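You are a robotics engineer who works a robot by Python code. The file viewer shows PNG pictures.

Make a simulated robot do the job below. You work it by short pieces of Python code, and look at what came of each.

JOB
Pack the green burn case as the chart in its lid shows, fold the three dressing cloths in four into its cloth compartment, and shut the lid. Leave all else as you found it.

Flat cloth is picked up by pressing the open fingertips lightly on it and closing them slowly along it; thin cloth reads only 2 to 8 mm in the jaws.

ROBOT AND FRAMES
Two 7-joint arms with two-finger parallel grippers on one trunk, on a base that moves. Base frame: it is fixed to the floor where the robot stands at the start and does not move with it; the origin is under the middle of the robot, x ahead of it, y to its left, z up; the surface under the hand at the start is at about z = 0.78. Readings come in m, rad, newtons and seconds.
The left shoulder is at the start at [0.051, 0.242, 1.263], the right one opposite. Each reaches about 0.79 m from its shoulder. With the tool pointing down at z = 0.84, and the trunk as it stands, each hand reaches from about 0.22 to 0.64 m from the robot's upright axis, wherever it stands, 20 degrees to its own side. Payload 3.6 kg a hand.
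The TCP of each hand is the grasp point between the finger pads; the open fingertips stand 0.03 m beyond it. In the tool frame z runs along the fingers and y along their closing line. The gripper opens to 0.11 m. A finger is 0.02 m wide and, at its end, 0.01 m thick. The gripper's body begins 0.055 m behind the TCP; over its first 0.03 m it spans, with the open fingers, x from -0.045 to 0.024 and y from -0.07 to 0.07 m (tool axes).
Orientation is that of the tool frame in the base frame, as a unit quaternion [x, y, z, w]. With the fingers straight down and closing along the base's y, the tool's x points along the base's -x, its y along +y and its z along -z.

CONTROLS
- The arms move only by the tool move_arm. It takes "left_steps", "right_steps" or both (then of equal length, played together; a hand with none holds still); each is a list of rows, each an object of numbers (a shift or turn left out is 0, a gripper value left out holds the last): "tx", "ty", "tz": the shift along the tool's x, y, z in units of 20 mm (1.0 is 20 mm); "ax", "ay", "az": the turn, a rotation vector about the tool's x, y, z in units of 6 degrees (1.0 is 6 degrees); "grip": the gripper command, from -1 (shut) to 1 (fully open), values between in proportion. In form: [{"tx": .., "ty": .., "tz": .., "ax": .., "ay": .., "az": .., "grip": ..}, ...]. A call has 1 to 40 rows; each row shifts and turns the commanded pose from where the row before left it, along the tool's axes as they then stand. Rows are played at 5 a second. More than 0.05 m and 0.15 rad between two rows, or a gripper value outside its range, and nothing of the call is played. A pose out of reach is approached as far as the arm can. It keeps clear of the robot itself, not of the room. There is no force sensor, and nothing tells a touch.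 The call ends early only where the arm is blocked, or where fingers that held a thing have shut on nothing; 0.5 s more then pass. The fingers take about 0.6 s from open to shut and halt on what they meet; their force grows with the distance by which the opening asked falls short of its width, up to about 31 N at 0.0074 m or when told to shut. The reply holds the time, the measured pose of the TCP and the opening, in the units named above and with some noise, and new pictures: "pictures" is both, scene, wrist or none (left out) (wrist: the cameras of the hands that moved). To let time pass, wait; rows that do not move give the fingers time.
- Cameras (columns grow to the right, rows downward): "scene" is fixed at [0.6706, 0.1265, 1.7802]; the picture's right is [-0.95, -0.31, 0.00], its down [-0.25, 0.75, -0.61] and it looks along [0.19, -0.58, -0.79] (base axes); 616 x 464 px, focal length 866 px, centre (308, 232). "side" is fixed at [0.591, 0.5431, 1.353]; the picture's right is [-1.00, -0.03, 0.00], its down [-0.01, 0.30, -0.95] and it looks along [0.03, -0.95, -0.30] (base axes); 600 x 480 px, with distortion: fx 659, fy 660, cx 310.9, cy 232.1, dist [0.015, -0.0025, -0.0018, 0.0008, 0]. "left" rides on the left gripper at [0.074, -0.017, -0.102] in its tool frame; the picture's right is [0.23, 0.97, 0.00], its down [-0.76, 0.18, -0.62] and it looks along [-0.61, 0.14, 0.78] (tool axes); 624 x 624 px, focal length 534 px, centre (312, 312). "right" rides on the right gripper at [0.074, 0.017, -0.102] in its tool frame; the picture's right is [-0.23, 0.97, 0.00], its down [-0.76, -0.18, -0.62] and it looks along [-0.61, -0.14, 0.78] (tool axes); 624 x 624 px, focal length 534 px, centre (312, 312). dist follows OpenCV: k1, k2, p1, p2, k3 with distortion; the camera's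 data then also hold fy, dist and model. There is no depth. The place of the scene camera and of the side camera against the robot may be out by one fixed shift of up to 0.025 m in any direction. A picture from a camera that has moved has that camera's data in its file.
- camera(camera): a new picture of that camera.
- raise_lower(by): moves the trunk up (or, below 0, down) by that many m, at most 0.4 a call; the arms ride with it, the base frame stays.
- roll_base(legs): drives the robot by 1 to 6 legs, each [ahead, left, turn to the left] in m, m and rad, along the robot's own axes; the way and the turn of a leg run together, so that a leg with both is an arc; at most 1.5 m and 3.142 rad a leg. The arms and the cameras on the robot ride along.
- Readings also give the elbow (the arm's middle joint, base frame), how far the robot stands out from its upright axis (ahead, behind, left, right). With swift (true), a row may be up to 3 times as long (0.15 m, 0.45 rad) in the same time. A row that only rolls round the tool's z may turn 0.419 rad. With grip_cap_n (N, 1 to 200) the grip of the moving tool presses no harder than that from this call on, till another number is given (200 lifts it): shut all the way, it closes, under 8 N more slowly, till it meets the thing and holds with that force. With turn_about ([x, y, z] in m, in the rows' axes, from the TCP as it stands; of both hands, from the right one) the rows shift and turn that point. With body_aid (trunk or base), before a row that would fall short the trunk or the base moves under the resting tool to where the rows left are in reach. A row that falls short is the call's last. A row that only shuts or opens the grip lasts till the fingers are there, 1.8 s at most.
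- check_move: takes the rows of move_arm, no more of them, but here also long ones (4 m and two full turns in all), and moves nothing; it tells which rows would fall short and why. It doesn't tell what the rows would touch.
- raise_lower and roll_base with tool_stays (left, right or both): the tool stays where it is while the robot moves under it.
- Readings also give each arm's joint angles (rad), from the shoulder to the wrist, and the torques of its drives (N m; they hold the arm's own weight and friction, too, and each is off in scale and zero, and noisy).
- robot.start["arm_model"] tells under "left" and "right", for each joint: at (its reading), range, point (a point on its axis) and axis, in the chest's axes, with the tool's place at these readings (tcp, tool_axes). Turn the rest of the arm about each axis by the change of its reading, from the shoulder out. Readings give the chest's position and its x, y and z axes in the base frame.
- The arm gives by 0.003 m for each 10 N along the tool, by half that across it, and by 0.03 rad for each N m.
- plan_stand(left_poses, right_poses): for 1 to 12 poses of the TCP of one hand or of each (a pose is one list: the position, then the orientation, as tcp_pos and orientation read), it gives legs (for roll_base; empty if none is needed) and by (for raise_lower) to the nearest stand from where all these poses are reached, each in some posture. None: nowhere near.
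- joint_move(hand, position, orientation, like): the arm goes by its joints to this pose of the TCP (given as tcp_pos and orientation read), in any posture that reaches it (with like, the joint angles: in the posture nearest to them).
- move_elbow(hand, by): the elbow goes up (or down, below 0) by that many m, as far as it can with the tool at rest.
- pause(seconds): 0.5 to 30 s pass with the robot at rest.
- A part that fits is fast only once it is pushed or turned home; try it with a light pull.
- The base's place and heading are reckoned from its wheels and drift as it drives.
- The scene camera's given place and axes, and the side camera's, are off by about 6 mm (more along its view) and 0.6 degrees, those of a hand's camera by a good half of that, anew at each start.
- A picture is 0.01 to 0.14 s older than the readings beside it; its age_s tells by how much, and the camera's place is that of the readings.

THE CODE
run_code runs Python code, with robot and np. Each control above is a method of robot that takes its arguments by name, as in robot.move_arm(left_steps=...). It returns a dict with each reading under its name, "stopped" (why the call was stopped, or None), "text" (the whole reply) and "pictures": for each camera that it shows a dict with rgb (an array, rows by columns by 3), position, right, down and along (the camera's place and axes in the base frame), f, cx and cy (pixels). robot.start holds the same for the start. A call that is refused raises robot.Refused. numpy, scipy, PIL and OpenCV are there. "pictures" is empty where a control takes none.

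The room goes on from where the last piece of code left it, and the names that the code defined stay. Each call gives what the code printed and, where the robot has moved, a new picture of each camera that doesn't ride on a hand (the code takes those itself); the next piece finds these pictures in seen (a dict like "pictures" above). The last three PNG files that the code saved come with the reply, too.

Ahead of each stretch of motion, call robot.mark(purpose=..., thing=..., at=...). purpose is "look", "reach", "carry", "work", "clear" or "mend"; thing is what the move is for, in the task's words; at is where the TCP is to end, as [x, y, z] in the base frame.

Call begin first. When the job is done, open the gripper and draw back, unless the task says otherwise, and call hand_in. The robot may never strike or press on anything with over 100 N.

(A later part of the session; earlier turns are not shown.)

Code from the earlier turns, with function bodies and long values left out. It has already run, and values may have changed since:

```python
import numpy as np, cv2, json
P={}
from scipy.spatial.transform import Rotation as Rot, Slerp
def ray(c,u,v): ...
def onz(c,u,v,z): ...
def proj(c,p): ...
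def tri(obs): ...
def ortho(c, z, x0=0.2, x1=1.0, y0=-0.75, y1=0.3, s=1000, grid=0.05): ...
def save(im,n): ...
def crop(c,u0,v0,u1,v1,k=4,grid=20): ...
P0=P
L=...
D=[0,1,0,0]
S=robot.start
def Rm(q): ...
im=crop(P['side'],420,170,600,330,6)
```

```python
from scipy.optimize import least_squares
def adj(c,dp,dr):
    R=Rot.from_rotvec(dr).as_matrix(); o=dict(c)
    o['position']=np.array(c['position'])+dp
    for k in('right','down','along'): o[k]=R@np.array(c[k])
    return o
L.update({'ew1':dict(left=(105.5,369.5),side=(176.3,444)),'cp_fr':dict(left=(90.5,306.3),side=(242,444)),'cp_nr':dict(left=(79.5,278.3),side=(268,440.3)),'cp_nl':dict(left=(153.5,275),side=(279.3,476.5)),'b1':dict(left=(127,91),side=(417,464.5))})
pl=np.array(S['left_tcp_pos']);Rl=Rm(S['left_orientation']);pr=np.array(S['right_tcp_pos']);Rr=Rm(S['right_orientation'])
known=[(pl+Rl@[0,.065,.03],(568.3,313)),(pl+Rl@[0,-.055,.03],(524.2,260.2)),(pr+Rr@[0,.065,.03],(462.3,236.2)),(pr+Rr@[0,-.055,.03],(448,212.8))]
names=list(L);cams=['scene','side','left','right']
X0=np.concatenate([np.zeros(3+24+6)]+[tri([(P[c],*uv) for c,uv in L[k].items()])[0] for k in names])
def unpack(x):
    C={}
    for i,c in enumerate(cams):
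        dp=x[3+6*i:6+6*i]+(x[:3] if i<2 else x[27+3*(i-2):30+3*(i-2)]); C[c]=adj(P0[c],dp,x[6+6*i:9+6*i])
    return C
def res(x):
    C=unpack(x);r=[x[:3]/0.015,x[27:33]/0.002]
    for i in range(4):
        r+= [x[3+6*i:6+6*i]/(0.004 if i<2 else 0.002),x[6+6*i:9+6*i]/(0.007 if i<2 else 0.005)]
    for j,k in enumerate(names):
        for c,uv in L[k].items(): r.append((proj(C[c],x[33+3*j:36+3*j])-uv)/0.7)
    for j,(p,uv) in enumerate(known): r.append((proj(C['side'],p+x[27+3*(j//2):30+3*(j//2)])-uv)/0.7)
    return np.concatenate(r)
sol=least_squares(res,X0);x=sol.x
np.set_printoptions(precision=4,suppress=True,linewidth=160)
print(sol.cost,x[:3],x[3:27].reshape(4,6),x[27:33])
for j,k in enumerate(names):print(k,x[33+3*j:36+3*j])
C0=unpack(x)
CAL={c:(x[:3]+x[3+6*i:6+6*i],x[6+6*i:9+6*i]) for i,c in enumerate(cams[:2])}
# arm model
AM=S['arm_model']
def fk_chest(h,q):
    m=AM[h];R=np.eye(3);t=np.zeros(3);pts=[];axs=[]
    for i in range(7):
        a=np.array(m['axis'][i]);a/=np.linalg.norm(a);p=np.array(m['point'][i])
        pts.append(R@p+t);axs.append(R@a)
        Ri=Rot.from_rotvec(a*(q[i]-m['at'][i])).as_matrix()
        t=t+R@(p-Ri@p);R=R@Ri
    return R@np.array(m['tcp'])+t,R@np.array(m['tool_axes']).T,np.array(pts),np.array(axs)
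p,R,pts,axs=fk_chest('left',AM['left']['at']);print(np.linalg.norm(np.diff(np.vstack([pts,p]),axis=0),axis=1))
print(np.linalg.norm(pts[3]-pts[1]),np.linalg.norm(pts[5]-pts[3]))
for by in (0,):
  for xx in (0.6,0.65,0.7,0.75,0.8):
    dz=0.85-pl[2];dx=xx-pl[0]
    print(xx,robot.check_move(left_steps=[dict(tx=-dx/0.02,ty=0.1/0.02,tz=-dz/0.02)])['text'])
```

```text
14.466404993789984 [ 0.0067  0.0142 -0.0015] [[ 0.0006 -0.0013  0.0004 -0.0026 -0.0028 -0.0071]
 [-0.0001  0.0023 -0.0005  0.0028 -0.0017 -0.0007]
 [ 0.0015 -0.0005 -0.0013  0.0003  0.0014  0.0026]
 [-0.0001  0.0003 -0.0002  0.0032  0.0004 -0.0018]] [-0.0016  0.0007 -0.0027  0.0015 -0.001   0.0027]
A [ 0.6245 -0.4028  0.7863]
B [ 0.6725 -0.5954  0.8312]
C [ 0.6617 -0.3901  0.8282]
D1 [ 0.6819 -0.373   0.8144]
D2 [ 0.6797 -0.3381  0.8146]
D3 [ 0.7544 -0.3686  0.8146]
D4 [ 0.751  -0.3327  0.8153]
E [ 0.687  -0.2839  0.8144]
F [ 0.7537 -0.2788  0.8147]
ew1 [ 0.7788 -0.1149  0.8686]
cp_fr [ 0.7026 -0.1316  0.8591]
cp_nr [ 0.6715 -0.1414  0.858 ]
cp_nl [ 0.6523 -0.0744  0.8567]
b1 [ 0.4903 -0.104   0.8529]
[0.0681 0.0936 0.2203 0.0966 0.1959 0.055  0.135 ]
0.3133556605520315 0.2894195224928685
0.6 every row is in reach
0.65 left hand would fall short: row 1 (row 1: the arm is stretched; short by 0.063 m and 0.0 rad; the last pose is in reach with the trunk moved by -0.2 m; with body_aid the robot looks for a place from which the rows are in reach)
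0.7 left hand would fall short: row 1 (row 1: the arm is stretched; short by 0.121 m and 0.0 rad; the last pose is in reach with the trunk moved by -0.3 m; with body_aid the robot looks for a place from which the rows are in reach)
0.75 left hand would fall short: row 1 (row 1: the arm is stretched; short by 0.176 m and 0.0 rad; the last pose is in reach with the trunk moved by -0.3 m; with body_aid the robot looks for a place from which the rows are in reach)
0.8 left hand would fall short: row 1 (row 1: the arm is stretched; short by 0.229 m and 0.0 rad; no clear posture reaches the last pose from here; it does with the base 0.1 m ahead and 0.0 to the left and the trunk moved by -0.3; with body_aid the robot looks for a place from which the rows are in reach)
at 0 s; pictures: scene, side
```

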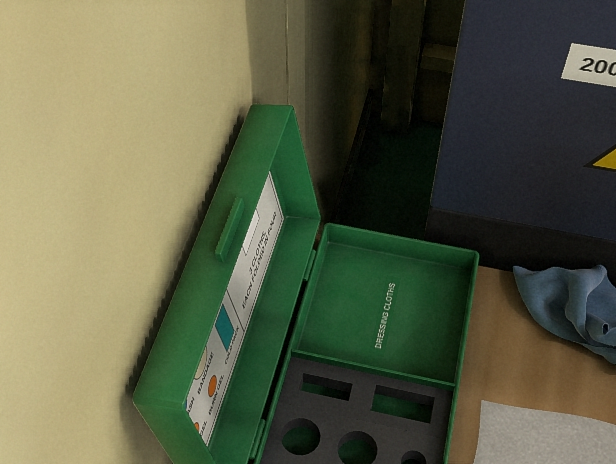

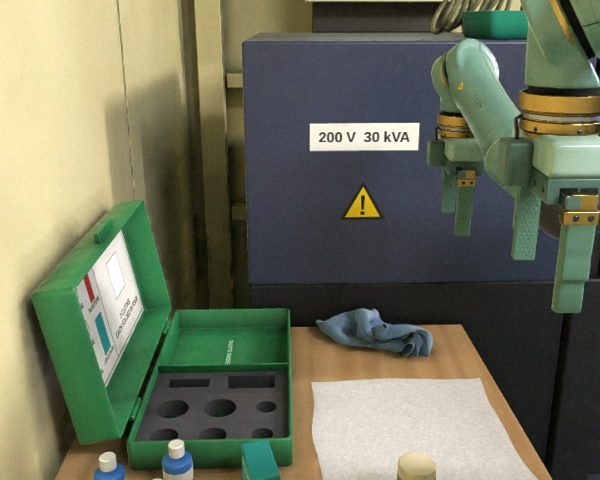

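```python
import re
def q(xx,yy=0.242,zz=0.85):
    t=robot.check_move(left_steps=[dict(tx=-(xx-pl[0])/0.02,ty=(yy-pl[1])/0.02,tz=-(zz-pl[2])/0.02)])['text']
    m=re.search(r'trunk moved by (-?[\d.]+\d)',t); 
    return ('ok' if 'every row' in t else ('base' if 'with the base' in t else (m.group(1) if m else t)))
print([(round(xx,2),q(xx)) for xx in np.arange(0.6,0.96,0.02)])
Cs,Cd=C0['scene'],C0['side']
print('machine',tri([(Cs,430,207),(Cd,249,284)]))
print('lid far-right rim top',tri([(Cs,292.5,105.5),(Cd,143,200)]))
print('lid far-left rim top',tri([(Cs,183,405),(Cd,74,289)]))
print('lid left outer top',tri([(Cs,133,400),(Cd,32,295)]))
print('lid right outer top',tri([(Cs,252,105),(Cd,118,207)]))
print('lid right hinge corner',tri([(Cs,320,219),(Cd,171,307)]))
print('case far right top',tri([(Cs,326,223.5),(Cd,176,310)]))
print('tab',tri([(Cs,215,252),(Cd,94,234)]),tri([(Cs,237,197),(Cd,110,219)]))
print('hinge r',tri([(Cs,313,251),(Cd,169,320)]),'hinge l',tri([(Cs,262,420),(Cd,139,398)]))
print('table corner',onz(Cd,462,324.5,0.784),onz(Cd,550,480,0.784))
```

```text
[(np.float64(0.6), 'ok'), (np.float64(0.62), '-0.1'), (np.float64(0.64), '-0.15'), (np.float64(0.66), '-0.2'), (np.float64(0.68), '-0.2'), (np.float64(0.7), '-0.25'), (np.float64(0.72), '-0.3'), (np.float64(0.74), '-0.25'), (np.float64(0.76), '-0.3'), (np.float64(0.78), 'base'), (np.float64(0.8), 'base'), (np.float64(0.82), 'base'), (np.float64(0.84), 'base'), (np.float64(0.86), 'base'), (np.float64(0.88), 'base'), (np.float64(0.9), 'base'), (np.float64(0.92), 'base'), (np.float64(0.94), 'base')]
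machine (array([ 0.7502, -0.6193,  0.8716]), [0.0001, 0.0001])
lid far-right rim top (array([ 0.9291, -0.5741,  1.0497]), [0.0007, 0.0007])
lid far-left rim top (array([ 0.9029, -0.1714,  1.0452]), [0.0016, 0.0016])
lid left outer top (array([ 0.9513, -0.1639,  1.04  ]), [0.0018, 0.0018])
lid right outer top (array([ 0.9781, -0.573 ,  1.0368]), [0.0022, 0.0022])
lid right hinge corner (array([ 0.8936, -0.5778,  0.8403]), [0.0007, 0.0007])
case far right top (array([ 0.8845, -0.5771,  0.8345]), [0.0005, 0.0005])
tab (array([ 0.9329, -0.3334,  1.0628]), [0.0011, 0.0011]) (array([ 0.936 , -0.4098,  1.0627]), [0.0005, 0.0005])
hinge r (array([ 0.8856, -0.5233,  0.8391]), [0.0001, 0.0001]) hinge l (array([ 0.8699, -0.2718,  0.8337]), [0.0008, 0.0008])
table corner [ 0.3333 -0.6332  0.784 ] [ 0.308  -0.1703  0.784 ]
at 0 s; pictures: scene, side
```

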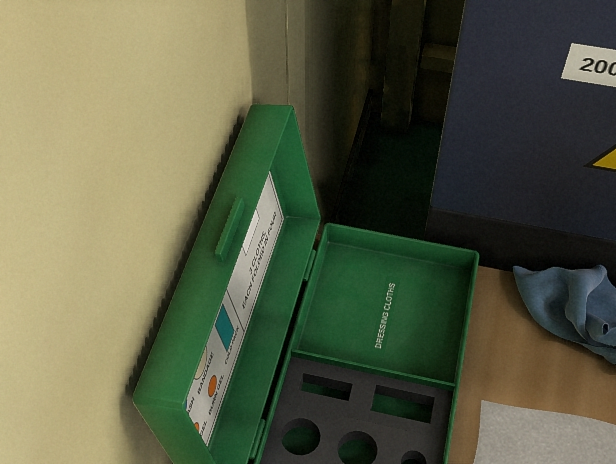

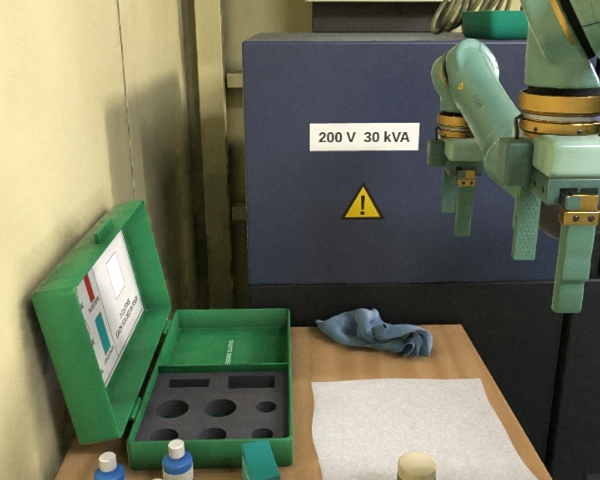

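```python
Rd=Rm([0,1,0,0]);d2r=np.pi/180
def ori(yaw=0,pitch=0,roll=0,spin=0):
    return Rot.from_euler('z',yaw*d2r).as_matrix()@Rot.from_euler('y',-pitch*d2r).as_matrix()@Rot.from_euler('x',roll*d2r).as_matrix()@Rd@Rot.from_euler('z',spin*d2r).as_matrix()
ST=dict(S);CMD={}
def sync(hands=('left','right')):
    for h in hands:
        g=CMD[h][2] if h in CMD else 1.0
        CMD[h]=[np.array(ST[h+'_tcp_pos'],float),Rm(ST[h+'_orientation']),g]
sync()
def upd(r):
    for k,v in r.items():
        if k not in('pictures','text'): ST[k]=v
    return r
def gw(w): return float(np.clip(w/0.055-1,-1,1))
def rang(A,B): return np.linalg.norm(Rot.from_matrix(A.T@B).as_rotvec())
def dense(start,wps,blend=0.03):
    """wps: list of (pos,R or None,grip or None). returns dense path with rounded corners, and the knot parameter"""
    Ps=[np.array(start[0],float)];Rs=[start[1]];Gs=[start[2]]
    for w in wps:
        Ps.append(np.array(w[0],float) if w[0] is not None else Ps[-1]);Rs.append(w[1] if len(w)>1 and w[1] is not None else Rs[-1]);Gs.append(w[2] if len(w)>2 and w[2] is not None else Gs[-1])
    n=len(Ps)-1;sl=Slerp(np.arange(n+1),Rot.from_matrix(np.array(Rs)));Ps=np.array(Ps)
    u=np.linspace(0,n,60*n+1)
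    p=np.stack([np.interp(u,np.arange(n+1),Ps[:,k]) for k in range(3)],1)
    for i in range(1,n):
        l0=np.linalg.norm(Ps[i]-Ps[i-1]);l1=np.linalg.norm(Ps[i+1]-Ps[i])
        if blend<=0 or l0<1e-4 or l1<1e-4: continue
        b=min(blend,l0/2,l1/2);f0=b/l0;f1=b/l1
        A=Ps[i]+(Ps[i-1]-Ps[i])*f0;B=Ps[i]+(Ps[i+1]-Ps[i])*f1
        m=(u>=i-f0)&(u<=i+f1);t=np.where(u[m]<i,0.5*(u[m]-(i-f0))/f0,0.5+0.5*(u[m]-i)/f1)[:,None]
        p[m]=(1-t)**2*A+2*t*(1-t)*Ps[i]+t*t*B
    return u,p,sl(u),np.interp(u,np.arange(n+1),Gs)
def plan(left=None,right=None,v=0.035,w=0.125,blend=0.03,vend=0.012,vstart=0.015,start=None):
    D={h:dense((start or CMD)[h],x,blend) for h,x in(('left',left),('right',right)) if x}
    u=next(iter(D.values()))[0];nseg=int(round(u[-1]))
    vs=np.array(v if np.ndim(v) else [v]*nseg,float)[np.minimum((u[:-1]+1e-9).astype(int),nseg-1)]
    dt=np.zeros(len(u)-1)+1e-6;ds=np.zeros(len(u)-1)
    for h,(_,p,R,g) in D.items():
        ds=np.maximum(ds,np.linalg.norm(np.diff(p,axis=0),axis=1))
        dt=np.maximum(dt,(R[:-1].inv()*R[1:]).magnitude()/w);dt=np.maximum(dt,np.abs(np.diff(g))/0.7)
    s=np.concatenate([[0],np.cumsum(ds)]);sm=(s[1:]+s[:-1])/2;a=0.014
    vv=np.minimum(vs,np.minimum(np.sqrt((vstart*.6)**2+2*a*sm),np.sqrt((vend*.6)**2+2*a*(s[-1]-sm))))
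    dt=np.maximum(dt,ds/vv);T=np.concatenate([[0],np.cumsum(dt)]);N=max(1,int(np.ceil(T[-1]-1e-3)))
    tt=np.linspace(0,T[-1],N+1)[1:];uu=np.interp(tt,T,u);out={}
    for h,(_,p,R,g) in D.items():
        Rr=Slerp(u,R)(np.clip(uu,0,u[-1])).as_matrix()
        out[h]=[(np.array([np.interp(x,u,p[:,k]) for k in range(3)]),Rr[i],float(np.interp(x,u,g))) for i,x in enumerate(uu)]
    return out
def rows(start,poses):
    p,R,g=start;o=[]
    for p2,R2,g2 in poses:
        t=R.T@(p2-p)/0.02;a=Rot.from_matrix(R.T@R2).as_rotvec()/(6*d2r)
        o.append(dict(tx=float(t[0]),ty=float(t[1]),tz=float(t[2]),ax=float(a[0]),ay=float(a[1]),az=float(a[2]),grip=float(np.clip(g2,-1,1))));p,R=p2,R2
    return o
def status(hs=('left','right')):
    for h in hs:
        e=np.array(ST[h+'_tcp_pos'])-CMD[h][0]
        print(h,'tcp',ST[h+'_tcp_pos'],'err',(e*1000).round(1),'rot',round(rang(Rm(ST[h+'_orientation']),CMD[h][1])/d2r,1),'w',ST[h+'_width'],'elbow',ST[h+'_elbow'],'q',ST[h+'_joint angles'])
    print('t',ST['clock'],'chest',ST['chest position'],ST['chest axes'][0],'base',ST['robot x, y, heading'],'out',ST['stands out'])
def check(pl_):
    n=len(next(iter(pl_.values())))
    k=max(1,int(np.ceil(n/40)))
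    return robot.check_move(**{h+'_steps':rows(CMD[h],(ps[k-1::k]+ps[-1:])[:40] if k>1 else ps) for h,ps in pl_.items()})['text']
LOG=[]
def run(pl_,chk=True,quiet=False,**kw):
    if chk:
        t=check(pl_)
        if 'every row' not in t: print('NOT RUN:',t); raise RuntimeError('reach')
    n=len(next(iter(pl_.values())))
    for i in range(0,n,40):
        r=upd(robot.move_arm(**{h+'_steps':rows(CMD[h],ps[i:i+40]) for h,ps in pl_.items()},**kw))
        for h,ps in pl_.items(): x=ps[i:i+40][-1];CMD[h]=[x[0].copy(),x[1].copy(),x[2]]
        if r['stopped']:
            print('STOPPED',r['text']);status();sync(pl_.keys());raise RuntimeError('stopped')
    LOG.append(dict(ST))
    if not quiet: status(pl_.keys())
    return r
def go(left=None,right=None,chk=True,quiet=False,cap=None,**kw):
    return run(plan(left,right,**kw),chk,quiet,**({'grip_cap_n':cap} if cap else {}))
def cam(c):
    p=robot.camera(camera=c)['pictures'][c]
    return adj(p,*CAL[c]) if c in CAL else p
def up(c,k=2): return cv2.resize(c['rgb'][::-1,::-1],None,fx=k,fy=k,interpolation=cv2.INTER_CUBIC)
def mark(p,t,at): robot.mark(purpose=p,thing=t,at=[round(float(a),3) for a in at])
for tgt,o in [([0.30,-0.22,1.08],ori(0,-35)),([0.32,-0.24,1.08],ori(0,-30)),([0.30,-0.27,1.06],ori(0,-35))]:
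    print(check(plan(right=[(tgt,o)])))
```

```text
right hand would fall short: row 2, 3, 4, 5, 6, 7, 8 (row 2: joint 2, 6 at its end (1 is at the shoulder); short by 0.028 m and 0.07 rad; another posture of the arm reaches the last pose; with body_aid the robot looks for a place from which the rows are in reach)
right hand would fall short: row 2, 3, 4, 5, 6, 7 (row 2: joint 2, 6 at its end (1 is at the shoulder); short by 0.029 m and 0.07 rad; another posture of the arm reaches the last pose; with body_aid the robot looks for a place from which the rows are in reach)
right hand would fall short: row 2, 3, 4, 5, 6, 7 (row 2: joint 2, 6 at its end (1 is at the shoulder); short by 0.024 m and 0.087 rad; another posture of the arm reaches the last pose; with body_aid the robot looks for a place from which the rows are in reach)
at 0 s; pictures: scene, side
```

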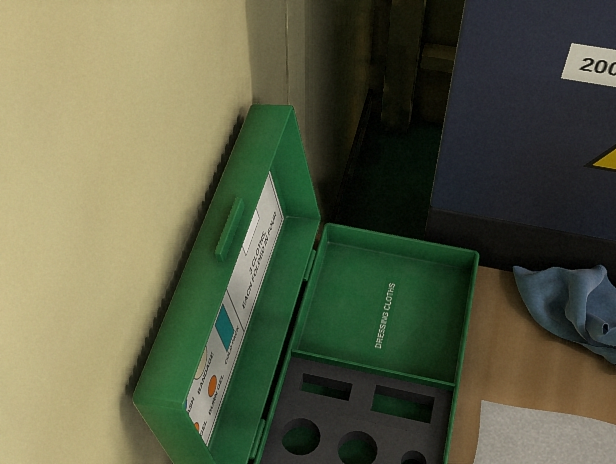

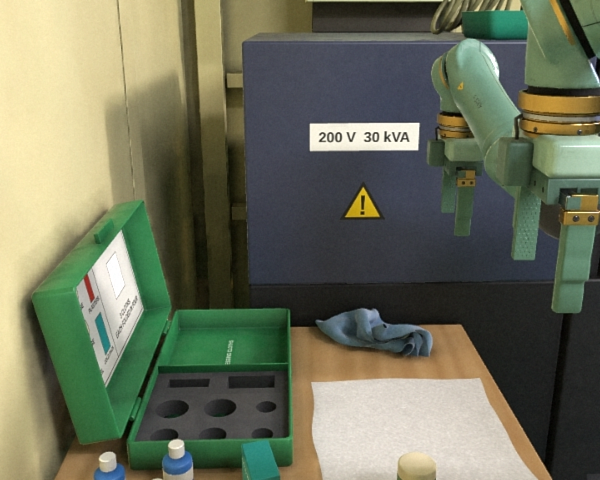

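```python
def _rv(a,t):
    K=np.array([[0,-a[2],a[1]],[a[2],0,-a[0]],[-a[1],a[0],0]]);return np.eye(3)+np.sin(t)*K+(1-np.cos(t))*K@K
_M={h:dict(ax=np.array(AM[h]['axis'])/np.linalg.norm(AM[h]['axis'],axis=1)[:,None],pt=np.array(AM[h]['point']),at=np.array(AM[h]['at']),tcp=np.array(AM[h]['tcp']),R=Rot.from_matrix(np.array(AM[h]['tool_axes']).T).as_matrix(),rg=np.array(AM[h]['range'])) for h in AM}
def chest(): return np.array(ST['chest position']),np.array(ST['chest axes']).T
def fk(h,q,ch=None):
    m=_M[h];cp,cR=ch or chest();R=cR.copy();t=np.array(cp,float);pts=np.zeros((7,3));axs=np.zeros((7,3))
    for i in range(7):
        pts[i]=R@m['pt'][i]+t;axs[i]=R@m['ax'][i]
        Ri=_rv(m['ax'][i],q[i]-m['at'][i]);t=t+R@(m['pt'][i]-Ri@m['pt'][i]);R=R@Ri
    return R@m['tcp']+t,R@m['R'],pts,axs
def ik(h,p,R,q0,ch=None,it=60,ns=0.0,qref=None):
    q=np.array(q0,float);rg=_M[h]['rg']
    for k in range(it):
        p1,R1,pts,axs=fk(h,q,ch)
        e=np.concatenate([p-p1,0.25*cv2.Rodrigues(R@R1.T)[0].ravel()])
        J=np.vstack([np.cross(axs,p1-pts).T,0.25*axs.T])
        if np.linalg.norm(e)<2e-4 and (ns==0 or k>it*0.6): break
        Jp=J.T@np.linalg.inv(J@J.T+1e-4*np.eye(6));dq=Jp@e
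        if ns and k<it*0.6:
            mid=rg.mean(1) if qref is None else qref
            dq+=(np.eye(7)-np.linalg.pinv(J)@J)@(ns*(mid-q))
        dq*=min(1,0.4/(np.abs(dq).max()+1e-9));q=np.clip(q+dq,rg[:,0]+0.02,rg[:,1]-0.02)
    return q,np.linalg.norm(e),pts
def marg(h,q): rg=_M[h]['rg'];return np.minimum(q-rg[:,0],rg[:,1]-q)
def sols(h,p,R,n=60,ch=None,ns=0.0):
    rs=np.random.RandomState(0);rg=_M[h]['rg'];o=[]
    for i in range(n):
        q,e,pts=ik(h,np.array(p,float),R,rs.uniform(rg[:,0],rg[:,1]),ch,ns=ns)
        if e<1e-3 and all(np.abs(q-x[0]).max()>0.25 for x in o): o.append((q,pts[3]))
    return sorted(o,key=lambda x:x[1][1])
for h,p,R in [('right',[0.30,-0.22,1.08],ori(0,-35)),('right',[0.45,-0.2,0.82],ori()),('left',[0.45,0.1,0.82],ori())]:
    print(h,p)
    for q_,e_ in sols(h,p,R,80): print(q_.round(2),e_.round(2),marg(h,q_).min().round(2))
```

```text
right [0.3, -0.22, 1.08]
[ 1.7   0.91 -1.71  2.06  2.83 -2.12  1.89] [ 0.27 -0.47  1.27] 0.03
[ 1.21  0.86 -1.11  2.06 -2.34  2.71 -2.98] [ 0.26 -0.46  1.18] 0.02
[-1.13  2.3   1.05  2.06 -1.51  1.85 -2.69] [ 0.27 -0.46  1.33] 0.02
[-1.11  2.31  1.01  2.06  2.8  -1.82  1.6 ] [ 0.27 -0.45  1.33] 0.05
[ 2.07  0.81 -2.17  2.06 -1.46  1.79 -2.69] [ 0.27 -0.45  1.34] 0.31
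[-0.88  2.46  0.7   2.06  2.84 -1.59  1.33] [ 0.27 -0.42  1.39] 0.02
[-0.8   2.55  0.58  2.06 -1.11  1.49 -2.8 ] [ 0.27 -0.4   1.41] 0.02
right [0.45, -0.2, 0.82]
[ 1.04  0.64 -1.49  1.53  1.51 -1.5   1.38] [ 0.27 -0.4   1.11] 0.99
[ 0.94  0.63 -1.34  1.53 -2.61  1.6  -2.72] [ 0.26 -0.4   1.09] 0.25
[ 1.38  0.59 -2.    1.53  1.64 -1.16  1.38] [ 0.31 -0.39  1.17] 0.56
[ 0.79  0.58 -1.12  1.53  1.42 -1.75  1.36] [ 0.24 -0.39  1.06] 0.98
[ 0.76  0.57 -1.06  1.53 -2.84  1.78 -2.9 ] [ 0.23 -0.39  1.06] 0.02
[ 0.56  0.42 -0.71  1.53  1.28 -2.01  1.28] [ 0.2  -0.35  1.01] 0.83
[ 1.66  0.38 -2.51  1.53 -1.69  0.74 -2.22] [ 0.35 -0.34  1.24] 0.05
[ 1.67  0.36 -2.54  1.53  1.84 -0.71  1.29] [ 0.35 -0.34  1.24] 0.03
[ 0.47  0.3  -0.51  1.53  2.84  2.14  2.88] [ 0.19 -0.32  0.99] 0.02
[ 0.37 -0.   -0.13  1.53  0.86 -2.27  0.96] [ 0.17 -0.24  0.97] 0.4
[ 0.36 -0.08 -0.04  1.53  2.25  2.27  2.37] [ 0.16 -0.21  0.97] 0.32
[ 0.36 -0.2   0.09  1.53  0.58 -2.24  0.72] [ 0.16 -0.18  0.98] 0.21
[ 0.4  -0.38  0.31  1.53  0.28 -2.13  0.46] [ 0.17 -0.13  0.99] 0.02
[ 0.4  -0.38  0.31  1.53  1.95  2.13  2.13] [ 0.17 -0.13  0.99] 0.02
left [0.45, 0.1, 0.82]
[ 0.38 -0.38  0.    1.42  2.03  2.13  2.46] [0.16 0.13 0.99] 0.02
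[ 0.38 -0.38  0.    1.42  0.36 -2.13  0.79] [0.16 0.13 0.99] 0.02
[ 0.48  0.01 -0.5   1.42  0.97 -2.19  1.27] [0.19 0.23 0.98] 0.42
[ 1.67  0.08 -2.55  1.42 -1.52  0.71 -2.11] [0.36 0.25 1.24] 0.02
[ 0.52  0.09 -0.61  1.42  2.71  2.16  2.98] [0.21 0.25 0.99] 0.02
[ 1.64  0.12 -2.49  1.42  1.94 -0.77  1.43] [0.36 0.26 1.23] 0.08
[ 1.55  0.22 -2.31  1.42 -1.82  0.94 -2.14] [0.36 0.29 1.21] 0.26
[ 0.64  0.22 -0.84  1.42  1.23 -2.04  1.44] [0.23 0.29 1.01] 0.62
[ 0.79  0.32 -1.09  1.42  1.35 -1.88  1.51] [0.26 0.31 1.04] 0.72
[ 0.87  0.35 -1.23  1.42 -2.84  1.78 -2.72] [0.27 0.32 1.06] 0.02
[ 0.95  0.37 -1.35  1.42  1.45 -1.69  1.54] [0.28 0.33 1.07] 0.77
[ 1.13  0.39 -1.62  1.42  1.54 -1.5   1.56] [0.31 0.33 1.11] 0.79
at 0 s; pictures: none, as the robot has not moved
```

```python
QG=np.array([1.04,0.64,-1.49,1.53,1.51,-1.5,1.38])
q0=np.array(ST['right_joint angles'])
for p,R in [([0.30,-0.22,1.02],ori(0,-30)),([0.33,-0.2,1.05],ori(0,-25)),([0.40,-0.2,1.05],ori(0,0))]:
    q1,e,pts=ik('right',np.array(p),R,QG,ns=0.1,qref=QG)
    print(p,q1.round(2),round(e,4),pts[3].round(2))
    for t in np.linspace(0,1,9):
        pp,RR,pts,_=fk('right',q0+(q1-q0)*t);print('   ',pp.round(2),RR[:,2].round(2),pts[3].round(2),pts[5].round(2))
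```

```text
[0.3, -0.22, 1.02] [ 1.58  0.91 -1.74  2.08  2.53 -1.95  1.79] 0.0 [ 0.26 -0.47  1.24]
    [ 0.41 -0.4   1.09] [-0.01 -0.   -1.  ] [ 0.33 -0.14  1.17] [ 0.41 -0.4   1.28]
    [ 0.38 -0.51  1.24] [-0.01 -0.64 -0.77] [ 0.35 -0.19  1.18] [ 0.39 -0.38  1.39]
    [ 0.35 -0.52  1.45] [-0.06 -1.   -0.07] [ 0.36 -0.23  1.2 ] [ 0.36 -0.34  1.47]
    [ 0.32 -0.4   1.63] [-0.14 -0.7   0.7 ] [ 0.36 -0.27  1.21] [ 0.34 -0.27  1.5 ]
    [ 0.32 -0.18  1.68] [-0.14  0.1   0.99] [ 0.35 -0.31  1.22] [ 0.34 -0.2   1.49]
    [0.35 0.   1.55] [-0.04  0.82  0.57] [ 0.34 -0.35  1.23] [ 0.36 -0.15  1.44]
    [0.38 0.04 1.32] [-0.    0.98 -0.22] [ 0.32 -0.39  1.24] [ 0.38 -0.14  1.36]
    [ 0.37 -0.06  1.12] [-0.18  0.57 -0.8 ] [ 0.3  -0.43  1.24] [ 0.4  -0.17  1.28]
    [ 0.3  -0.22  1.02] [-0.5   0.   -0.87] [ 0.26 -0.47  1.24] [ 0.39 -0.22  1.18]
[0.33, -0.2, 1.05] [ 1.67  0.84 -1.73  2.04  2.56 -1.96  1.82] 0.0 [ 0.28 -0.46  1.26]
    [ 0.41 -0.4   1.09] [-0.01 -0.   -1.  ] [ 0.33 -0.14  1.17] [ 0.41 -0.4   1.28]
    [ 0.39 -0.5   1.25] [ 0.   -0.64 -0.77] [ 0.35 -0.18  1.19] [ 0.39 -0.38  1.39]
    [ 0.35 -0.52  1.46] [-0.03 -1.   -0.08] [ 0.36 -0.22  1.2 ] [ 0.36 -0.33  1.47]
    [ 0.31 -0.4   1.64] [-0.13 -0.71  0.69] [ 0.36 -0.26  1.22] [ 0.34 -0.26  1.51]
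    [ 0.31 -0.18  1.69] [-0.17  0.08  0.98] [ 0.36 -0.3   1.24] [ 0.34 -0.2   1.5 ]
    [0.34 0.01 1.57] [-0.09  0.81  0.58] [ 0.35 -0.34  1.25] [ 0.35 -0.15  1.46]
    [0.37 0.06 1.36] [-0.03  0.98 -0.2 ] [ 0.33 -0.38  1.25] [ 0.38 -0.13  1.39]
    [ 0.37 -0.04  1.16] [-0.15  0.58 -0.8 ] [ 0.31 -0.42  1.26] [ 0.4  -0.15  1.31]
    [ 0.33 -0.2   1.05] [-0.42  0.   -0.91] [ 0.28 -0.46  1.26] [ 0.41 -0.2   1.22]
[0.4, -0.2, 1.05] [ 1.59  0.87 -1.56  2.09  2.11 -1.88  1.83] 0.0 [ 0.27 -0.46  1.25]
    [ 0.41 -0.4   1.09] [-0.01 -0.   -1.  ] [ 0.33 -0.14  1.17] [ 0.41 -0.4   1.28]
    [ 0.37 -0.51  1.24] [-0.06 -0.62 -0.78] [ 0.35 -0.19  1.18] [ 0.39 -0.39  1.39]
    [ 0.33 -0.53  1.43] [-0.16 -0.98 -0.14] [ 0.36 -0.23  1.2 ] [ 0.36 -0.35  1.46]
    [ 0.29 -0.43  1.62] [-0.25 -0.75  0.61] [ 0.36 -0.27  1.21] [ 0.34 -0.28  1.5 ]
    [ 0.29 -0.22  1.68] [-0.23 -0.01  0.97] [ 0.36 -0.31  1.22] [ 0.34 -0.22  1.5 ]
    [ 0.34 -0.03  1.59] [-0.04  0.73  0.68] [ 0.35 -0.35  1.23] [ 0.35 -0.17  1.46]
    [0.4  0.04 1.39] [ 0.17  0.98 -0.06] [ 0.33 -0.39  1.24] [ 0.37 -0.15  1.4 ]
    [ 0.43 -0.04  1.18] [ 0.2   0.64 -0.75] [ 0.31 -0.42  1.24] [ 0.39 -0.16  1.32]
    [ 0.4  -0.2   1.05] [ 0.  0. -1.] [ 0.27 -0.46  1.25] [ 0.4  -0.2   1.24]
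at 0 s; pictures: none, as the robot has not moved
```

```python
for tgt,o in [([0.28,-0.02,1.08],ori(0,-25)),([0.30,0.0,1.08],ori(0,-25)),([0.30,0.0,1.04],ori(0,-25))]:
    pl_=plan(left=[(tgt,o)]);t=check(pl_);print(t)
    if 'every row' in t:
        mark('look','room between the robot and the table',tgt);run(pl_);break
c1=cam('left');save(up(c1),'a.png');print(c1['position'],c1['along'])
save(ortho(c1,0.784,0.0,0.7,-0.4,0.4,1300),'b.png')
```

```text
every row is in reach
left tcp [0.2794, -0.0204, 1.0801] err [-0.6 -0.4  0.1] rot 0.3 w 0.1098 elbow [0.3579, 0.2609, 1.3229] q [1.874, 0.152, -1.813, 1.869, 2.616, -1.536, 2.005]
t 1.9 chest [0.0318, 0.0001, 1.2645] [0.9962, 0.0, -0.0873] base [-0.0003, -0.0014, -0.0] out [0.47, 0.27, 0.32, 0.47]
[ 0.2544 -0.0371  1.2038] [ 0.2246  0.1435 -0.9639]
at 2 s; pictures: scene, side, a.png, b.png
```

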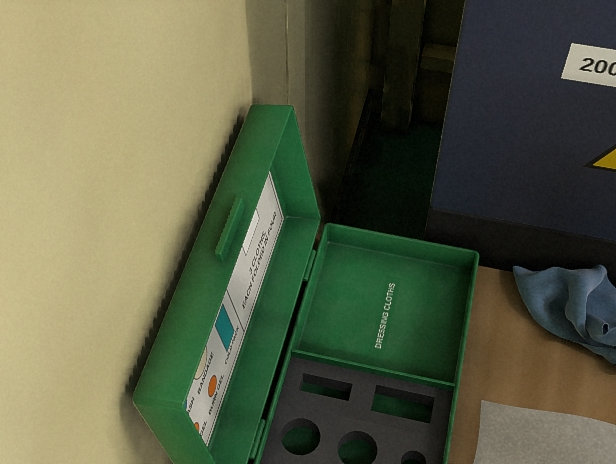

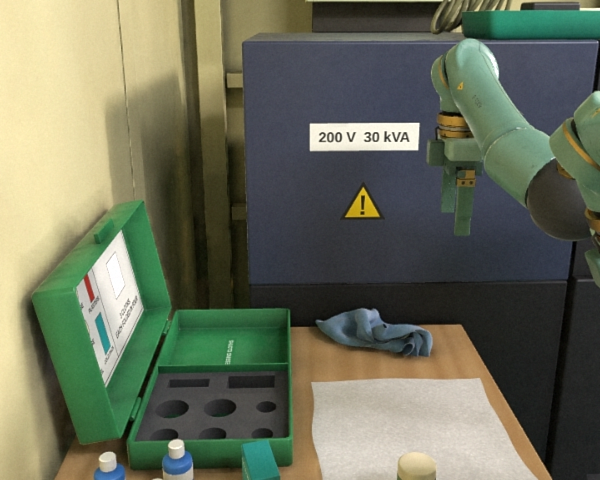

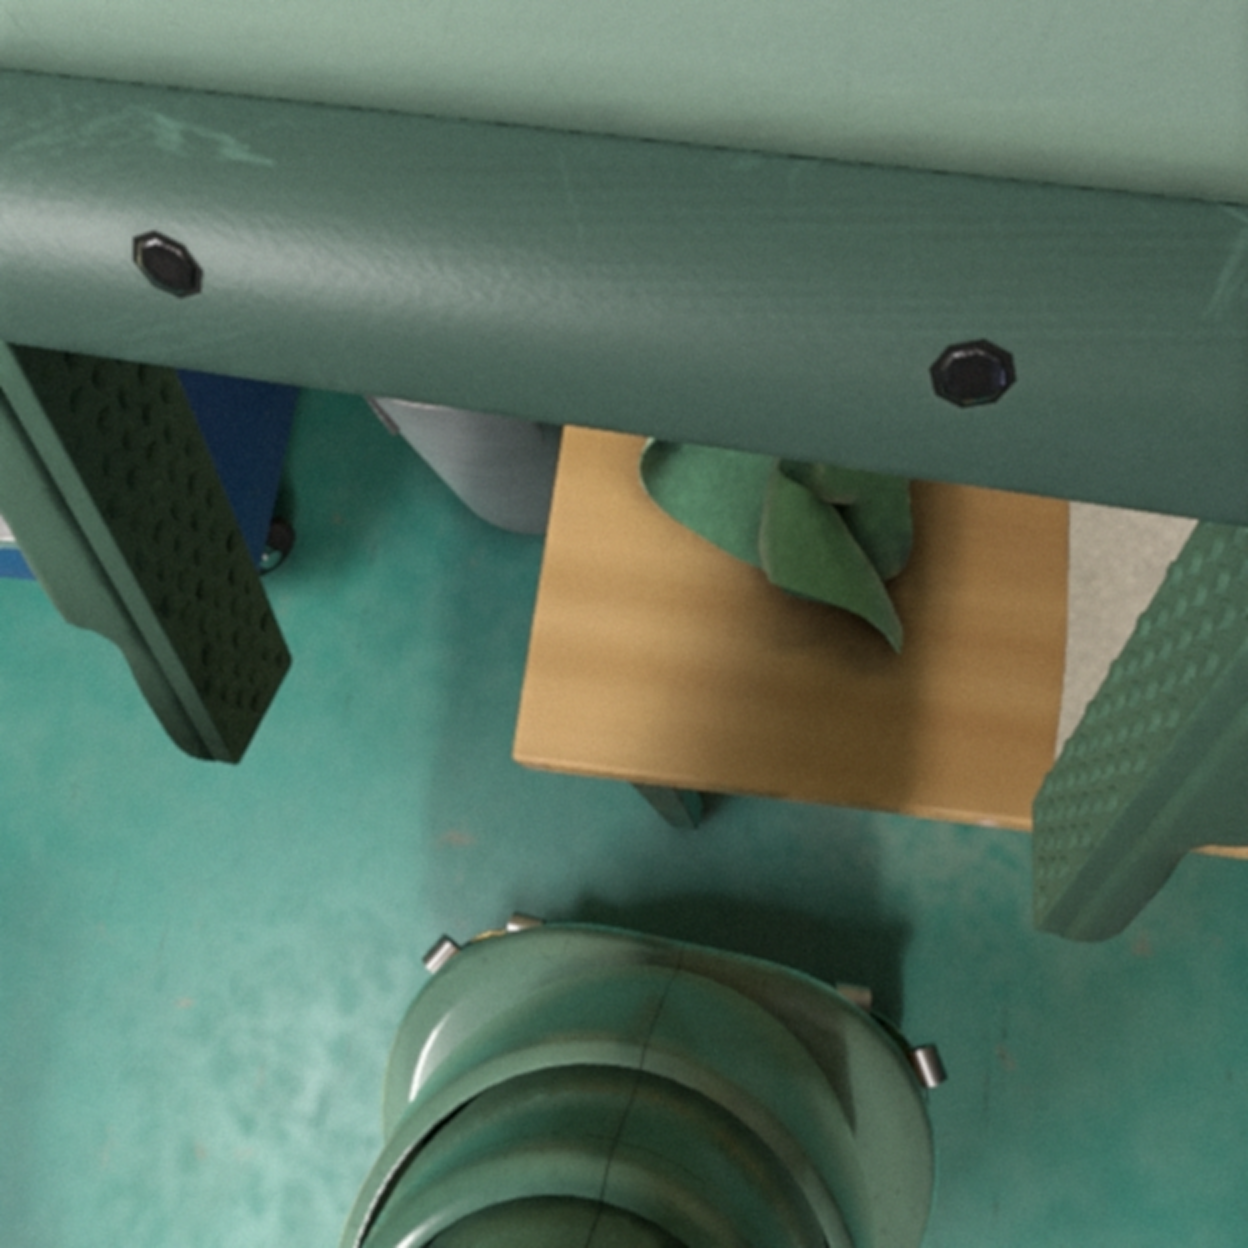

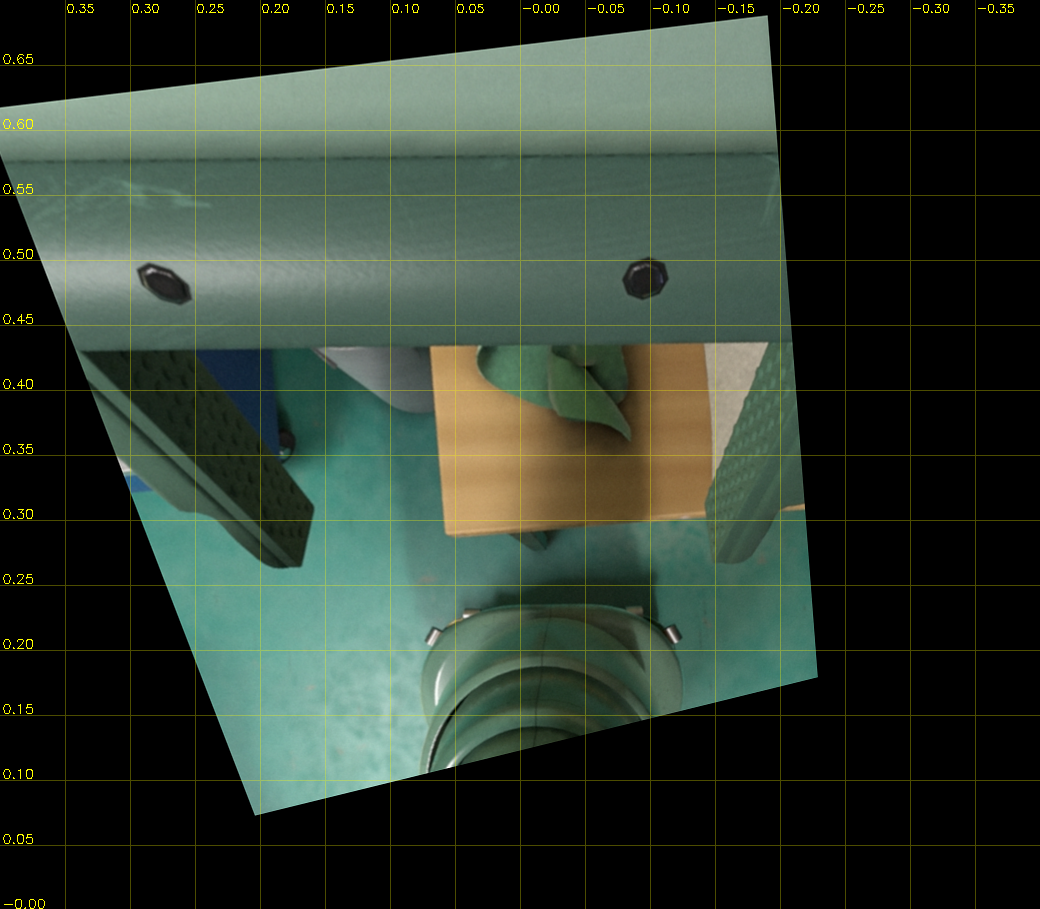

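```python
def sim(h,poses,q=None,ch=None,ns=0,qref=None):
    q=np.array(ST[h+'_joint angles'] if q is None else q,float);o=[]
    for p,R,g in poses:
        q,e,pts=ik(h,p,R,q,ch,it=30,ns=ns,qref=qref);o.append((q.copy(),e,pts))
    return o
st0={'left':[pl,Rl,1]}
o=sim('left',plan(left=[([0.28,-0.02,1.08],ori(0,-25))],start=st0)['left'],q=S['left_joint angles'])
print(o[-1][0].round(2),o[-1][2][3],ST['left_joint angles'],ST['left_elbow'])
for tgt,R in [([0.45,-0.25,1.15],ori(0,35)),([0.47,-0.25,1.17],ori(10,45)),([0.45,-0.25,1.12],ori(10,30)),([0.50,-0.25,1.15],ori(15,35))]:
    pl_=plan(right=[(tgt,R)]);o=sim('right',pl_['right']);print(tgt,o[-1][0].round(2),round(max(x[1] for x in o),4),o[-1][2][3],check(pl_))
```

```text
[ 1.86  0.15 -1.8   1.86  2.62 -1.55  2.01] [0.3587 0.2616 1.319 ] [1.874, 0.152, -1.813, 1.869, 2.616, -1.536, 2.005] [0.3579, 0.2609, 1.3229]
[0.45, -0.25, 1.15] [ 0.94 -0.38  0.47  2.37  0.9   2.84  0.85] 0.1651 [ 0.2906 -0.1376  1.0898] right hand would fall short: row 1, 2, 3, 4, 5, 6, 7 (row 1: the arm would meet the other arm; short by 0.004 m and 0.017 rad; another posture of the arm reaches the last pose; with body_aid the robot looks for a place from which the rows are in reach)
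[0.47, -0.25, 1.17] [ 1.03 -0.38  0.6   2.39  1.11  2.84  0.71] 0.1732 [ 0.3038 -0.1406  1.1076] right hand would fall short: row 2, 3, 4, 5, 6, 7, 8 (row 2: joint 2, 6 at its end (1 is at the shoulder); short by 0.025 m and 0.105 rad; another posture of the arm reaches the last pose; with body_aid the robot looks for a place from which the rows are in reach)
[0.45, -0.25, 1.12] [ 1.01 -0.38  0.64  2.35  0.84  2.84  0.59] 0.1951 [ 0.3014 -0.1415  1.1032] right hand would fall short: row 1, 2, 3, 4, 5, 6 (row 1: joint 2 at its end (1 is at the shoulder); short by 0.006 m and 0.017 rad; another posture of the arm reaches the last pose; with body_aid the robot looks for a place from which the rows are in reach)
[0.5, -0.25, 1.15] [ 1.09 -0.38  0.67  2.16  1.06  2.84  0.69] 0.1497 [ 0.3129 -0.1423  1.1223] right hand would fall short: row 2, 3, 4, 5, 6, 7 (row 2: joint 2, 6 at its end (1 is at the shoulder); short by 0.028 m and 0.105 rad; another posture of the arm reaches the last pose; with body_aid the robot looks for a place from which the rows are in reach)
at 2 s; pictures: scene, side
```

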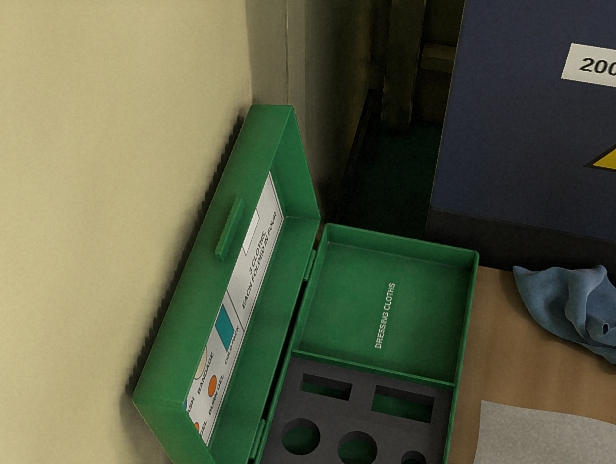

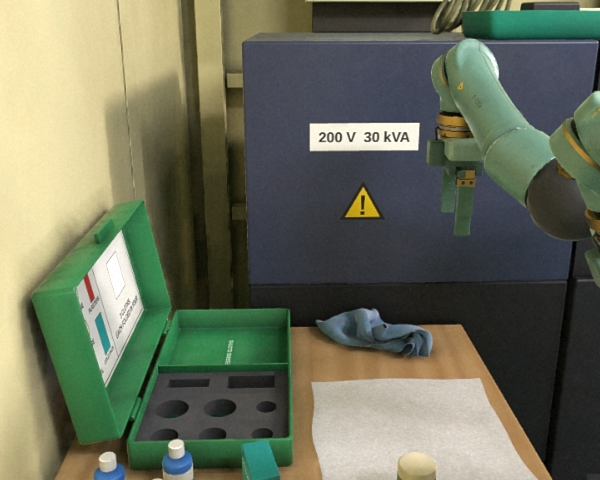

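```python
from scipy.optimize import minimize
q0=np.array(ST['right_joint angles'])
pe,Re=np.array([0.50,-0.17,1.14]),ori(10,10)
q1,e,pts=ik('right',pe,Re,[1.9,0.5,-2.2,1.7,2.0,-1.3,1.5]);print(q1.round(2),e,pts[3])
def leginfo(qa,qb,n=13):
    F=[fk('right',qa+(qb-qa)*t) for t in np.linspace(0,1,n)];Pp=np.array([f[0] for f in F]);a,b=Pp[0],Pp[-1]
    t=np.clip((Pp-a)@(b-a)/((b-a)@(b-a)),0,1);dev=np.linalg.norm(Pp-a-t[:,None]*(b-a),axis=1).max()
    return dev,min(a[2],b[2])-Pp[:,2].min(),np.linalg.norm(np.diff(Pp,axis=0),axis=1).sum(),Pp,np.array([f[2][3] for f in F]),np.array([f[2][5] for f in F])
def cost(qm):
    c=0
    for a,b in((q0,qm),(qm,q1)):
        dev,sink,Ln,Pp,El,Wr=leginfo(a,b)
        c+=Ln+0.05*np.abs(a-b).max()+0.02*((a-b)**2).sum()+20*max(0,dev-0.13)+20*max(0,sink-0.02)+20*max(0,-0.50-Pp[:,1].min())+20*max(0,-0.5-El[:,1].min())+20*max(0,Pp[:,1].max()+0.1)+20*max(0,1.0-Pp[:,2].min())+20*max(0,Pp[:,0].max()-0.75)
    return c+20*np.maximum(0,0.1-marg('right',qm)).sum()
best=None
for s in range(4):
    r=minimize(cost,(q0+q1)/2+np.random.RandomState(s).randn(7)*0.3,method='Powell',options=dict(maxfev=1500,xtol=1e-2))
    print(r.fun,r.x.round(2))
    if best is None or r.fun<best.fun:best=r
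qm=best.x
for a,b in((q0,qm),(qm,q1),(q0,q1)):
    dev,sink,Ln,Pp,El,Wr=leginfo(a,b,7);print(dev,sink,Ln);print(np.hstack([Pp,El,Wr]).round(2))
```

```text
[ 2.17  0.61 -2.06  1.77  2.23 -1.44  1.29] 8.396005262537097e-06 [ 0.2931 -0.3996  1.3838]
3.725462782986015 [ 1.67  1.06 -1.63  1.54  0.56  2.36  0.95]
3.3850329215201675 [ 0.28  1.04 -0.82  1.44  0.36  2.54  0.95]
6.4126429058322 [ 1.22  0.99 -0.26  1.86 -1.94 -0.53  0.95]
3.0120298608898106 [ 2.01  0.15 -1.5   0.18  0.99  0.93  0.95]
0.13000312517264648 0.0 0.8541105122537799
[[ 0.41 -0.4   1.09  0.33 -0.14  1.17  0.41 -0.4   1.28]
 [ 0.47 -0.43  1.26  0.35 -0.16  1.21  0.47 -0.33  1.42]
 [ 0.51 -0.4   1.44  0.36 -0.18  1.25  0.5  -0.22  1.5 ]
 [ 0.52 -0.3   1.59  0.36 -0.2   1.29  0.52 -0.13  1.52]
 [ 0.56 -0.2   1.65  0.36 -0.21  1.32  0.56 -0.1   1.49]
 [ 0.63 -0.16  1.65  0.35 -0.23  1.35  0.61 -0.16  1.46]
 [ 0.69 -0.24  1.65  0.34 -0.26  1.37  0.61 -0.28  1.48]]
0.16135845319176226 0.0 0.6753842108373365
[[ 0.69 -0.24  1.65  0.34 -0.26  1.37  0.61 -0.28  1.48]
 [ 0.73 -0.19  1.62  0.34 -0.28  1.38  0.61 -0.25  1.48]
 [ 0.75 -0.14  1.55  0.33 -0.31  1.38  0.59 -0.22  1.47]
 [ 0.74 -0.11  1.45  0.33 -0.33  1.38  0.58 -0.2   1.45]
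 [ 0.69 -0.1   1.33  0.32 -0.35  1.39  0.55 -0.18  1.41]
 [ 0.61 -0.12  1.22  0.31 -0.38  1.39  0.51 -0.18  1.37]
 [ 0.5  -0.17  1.14  0.29 -0.4   1.38  0.47 -0.18  1.33]]
0.6514565622089024 0.0 1.798535388038116
[[ 0.41 -0.4   1.09  0.33 -0.14  1.17  0.41 -0.4   1.28]
 [ 0.4  -0.5   1.35  0.36 -0.18  1.22  0.38 -0.34  1.46]
 [ 0.32 -0.41  1.63  0.36 -0.22  1.27  0.33 -0.24  1.55]
 [ 0.25 -0.13  1.74  0.36 -0.26  1.31  0.31 -0.12  1.56]
 [ 0.32  0.11  1.58  0.35 -0.3   1.34  0.34 -0.06  1.5 ]
 [ 0.46  0.08  1.31  0.33 -0.35  1.37  0.41 -0.07  1.41]
 [ 0.5  -0.17  1.14  0.29 -0.4   1.38  0.47 -0.18  1.33]]
at 2 s; pictures: none, as the robot has not moved
```

```python
tl=[0.50,0.17,1.24]
mark('reach','eye wash and burn gel bottles',tl)
go(left=[(tl,ori(-10,10))])
c2=cam('left');save(up(c2),'a.png')
pe,Re=np.array([0.46,-0.17,1.22]),ori(10,5)
q1,e,pts=ik('right',pe,Re,q1);print(q1.round(2),e,pts[3])
mark('reach','bandage',pe)
try:
    r=upd(robot.joint_move(hand='right',position=pe.tolist(),orientation=Rot.from_matrix(Re).as_quat().tolist(),like=q1.tolist()));print(r['text']);sync(['right'])
except robot.Refused as ex: print('refused',ex)
```

```text
left tcp [0.4999, 0.1703, 1.2409] err [-0.1  0.3  0.9] rot 0.3 w 0.1098 elbow [0.294, 0.402, 1.379] q [2.115, 0.63, -1.682, 1.639, 2.452, -1.943, 1.461]
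t 4.7 chest [0.0317, 0.0001, 1.2646] [0.9962, 0.0, -0.0872] base [-0.0003, -0.0014, -0.0] out [0.54, 0.27, 0.47, 0.47]
[ 2.37  0.61 -2.04  1.77  2.56 -1.66  1.33] 0.00012711952601396006 [ 0.2648 -0.3996  1.4289]
clock: 11.8
left_tcp_pos: [0.4998, 0.1704, 1.2405]
left_orientation: [0.087, 0.993, -0.006, 0.085]
left_width: 0.1098
left_joint angles: [2.096, 0.632, -1.66, 1.641, 2.449, -1.96, 1.473]
left_joint torques: [20.24, 0.95, 8.41, -1.37, -0.01, -0.18, -0.11]
left_elbow: [0.2951, 0.4019, 1.376]
right_tcp_pos: [0.4602, -0.17, 1.2202]
right_orientation: [-0.088, 0.995, 0.003, 0.044]
right_width: 0.1098
right_joint angles: [2.353, 0.616, -2.026, 1.775, 2.553, -1.681, 1.339]
right_joint torques: [14.56, -1.65, 6.9, -3.64, 0.17, 0.0, -0.18]
right_elbow: [0.266, -0.4008, 1.4269]
trunk travel left (down, up): [-0.378, 0.385]
robot x, y, heading: [-0.0003, -0.0014, -0.0]
stands out: [0.54, 0.27, 0.47, 0.47]
chest position: [0.0315, 0.0002, 1.2652]
chest axes: [[0.9962, 0.0, -0.0867], [0.0, 1.0, -0.0001], [0.0867, 0.0001, 0.9962]]
at 12 s; pictures: scene, side, a.png
```

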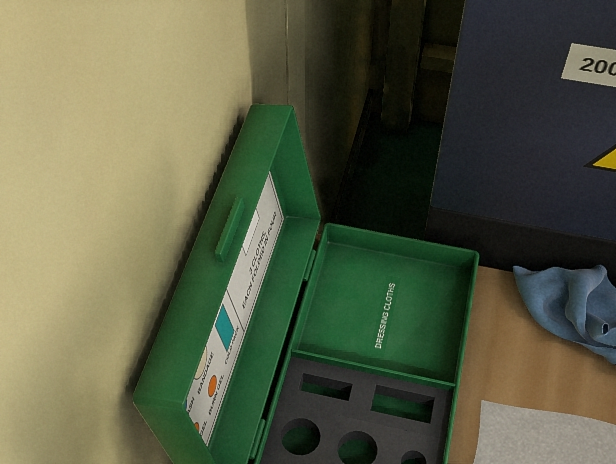

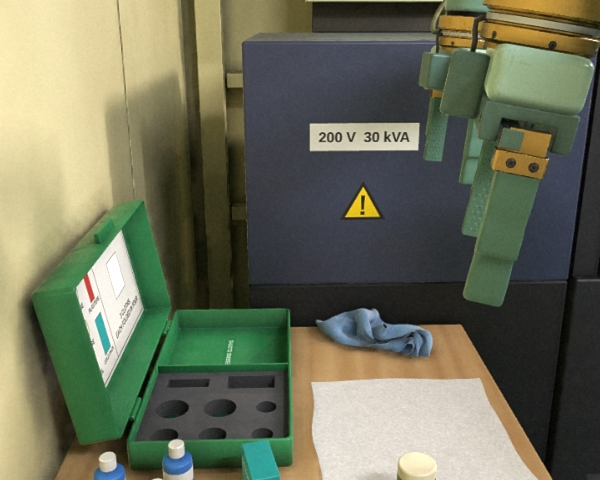

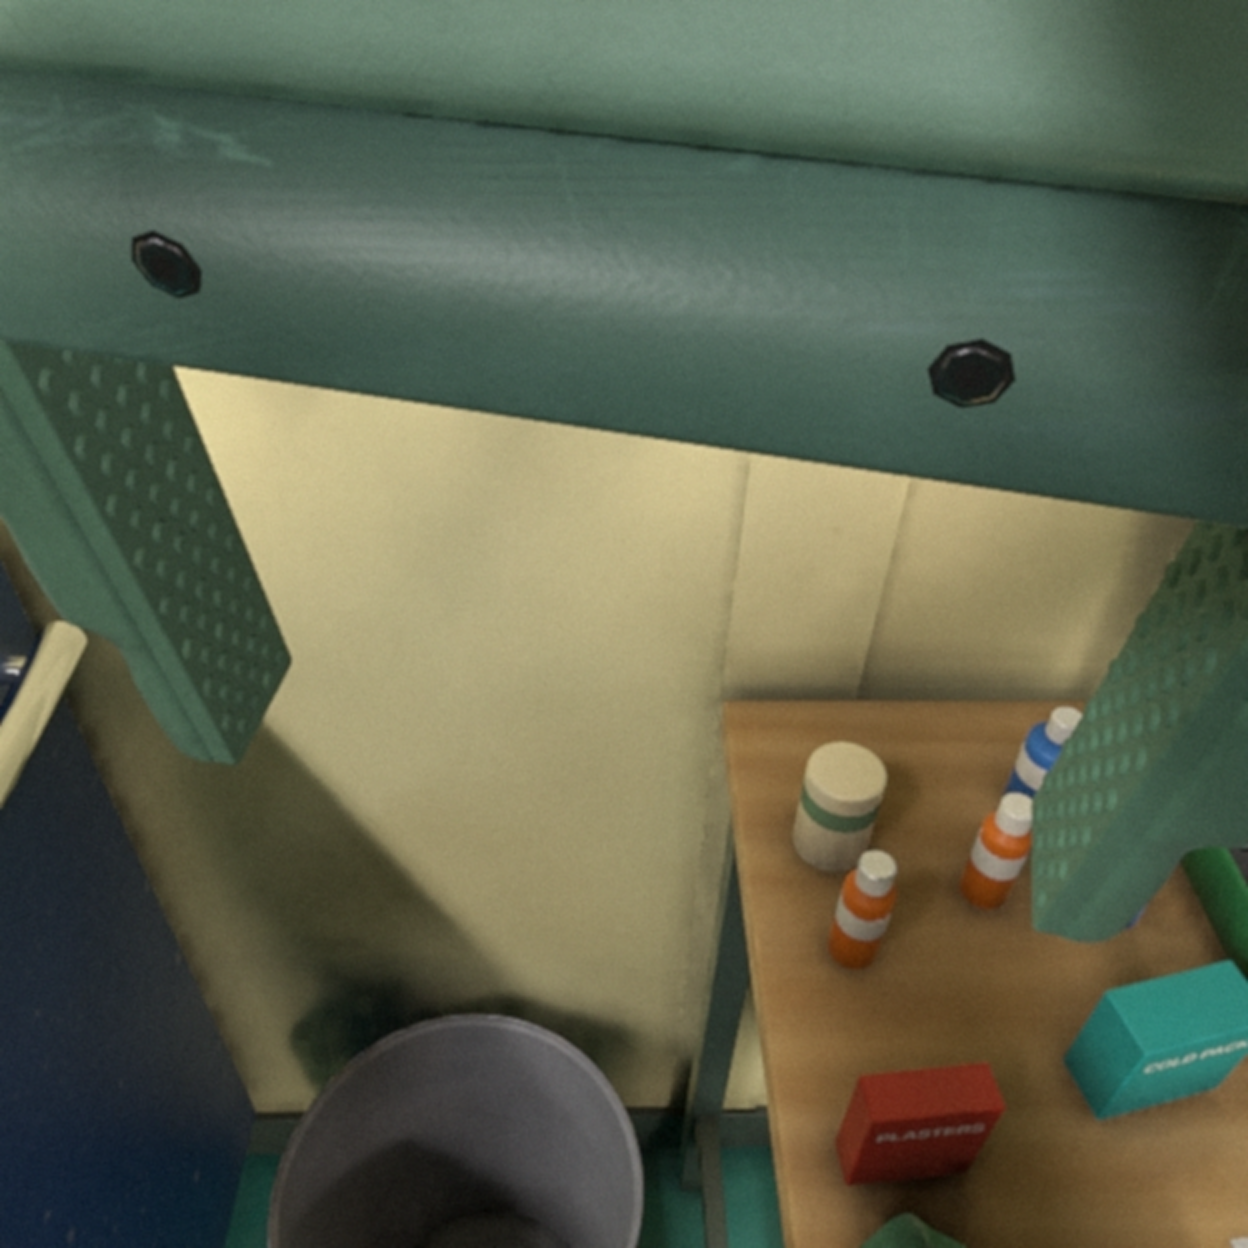

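```python
c3=cam('right');save(up(c3),'a.png')
s3=cam('side')
mark('reach','bandage',[0.46,-0.17,1.0])
r=upd(robot.raise_lower(by=-0.22));print(r['text']);sync()
c4=cam('right');c5=cam('left');save(up(c4),'b.png')
```

```text
clock: 15.1
left_tcp_pos: [0.4997, 0.1703, 1.021]
left_orientation: [0.087, 0.992, -0.006, 0.087]
left_width: 0.1098
left_joint angles: [2.482, 0.744, -1.744, 1.953, 2.517, -1.874, 1.609]
left_joint torques: [16.23, -0.69, 7.42, -2.77, -0.08, -0.09, -0.07]
left_elbow: [0.3361, 0.4321, 1.1758]
right_tcp_pos: [0.4603, -0.1708, 1.0]
right_orientation: [-0.087, 0.995, 0.006, 0.045]
right_width: 0.1098
right_joint angles: [2.599, 0.757, -1.897, 2.075, 2.571, -1.749, 1.585]
right_joint torques: [12.33, -3.19, 6.75, -3.78, 0.21, 0.1, -0.15]
right_elbow: [0.319, -0.4361, 1.1941]
trunk travel left (down, up): [-0.158, 0.605]
robot x, y, heading: [-0.0004, -0.0014, -0.0]
stands out: [0.54, 0.27, 0.5, 0.51]
chest position: [0.1095, -0.0002, 1.0445]
chest axes: [[0.953, 0.0, -0.303], [0.0, 1.0, 0.0001], [0.303, -0.0001, 0.953]]
at 15 s; pictures: scene, side, a.png, b.png
```

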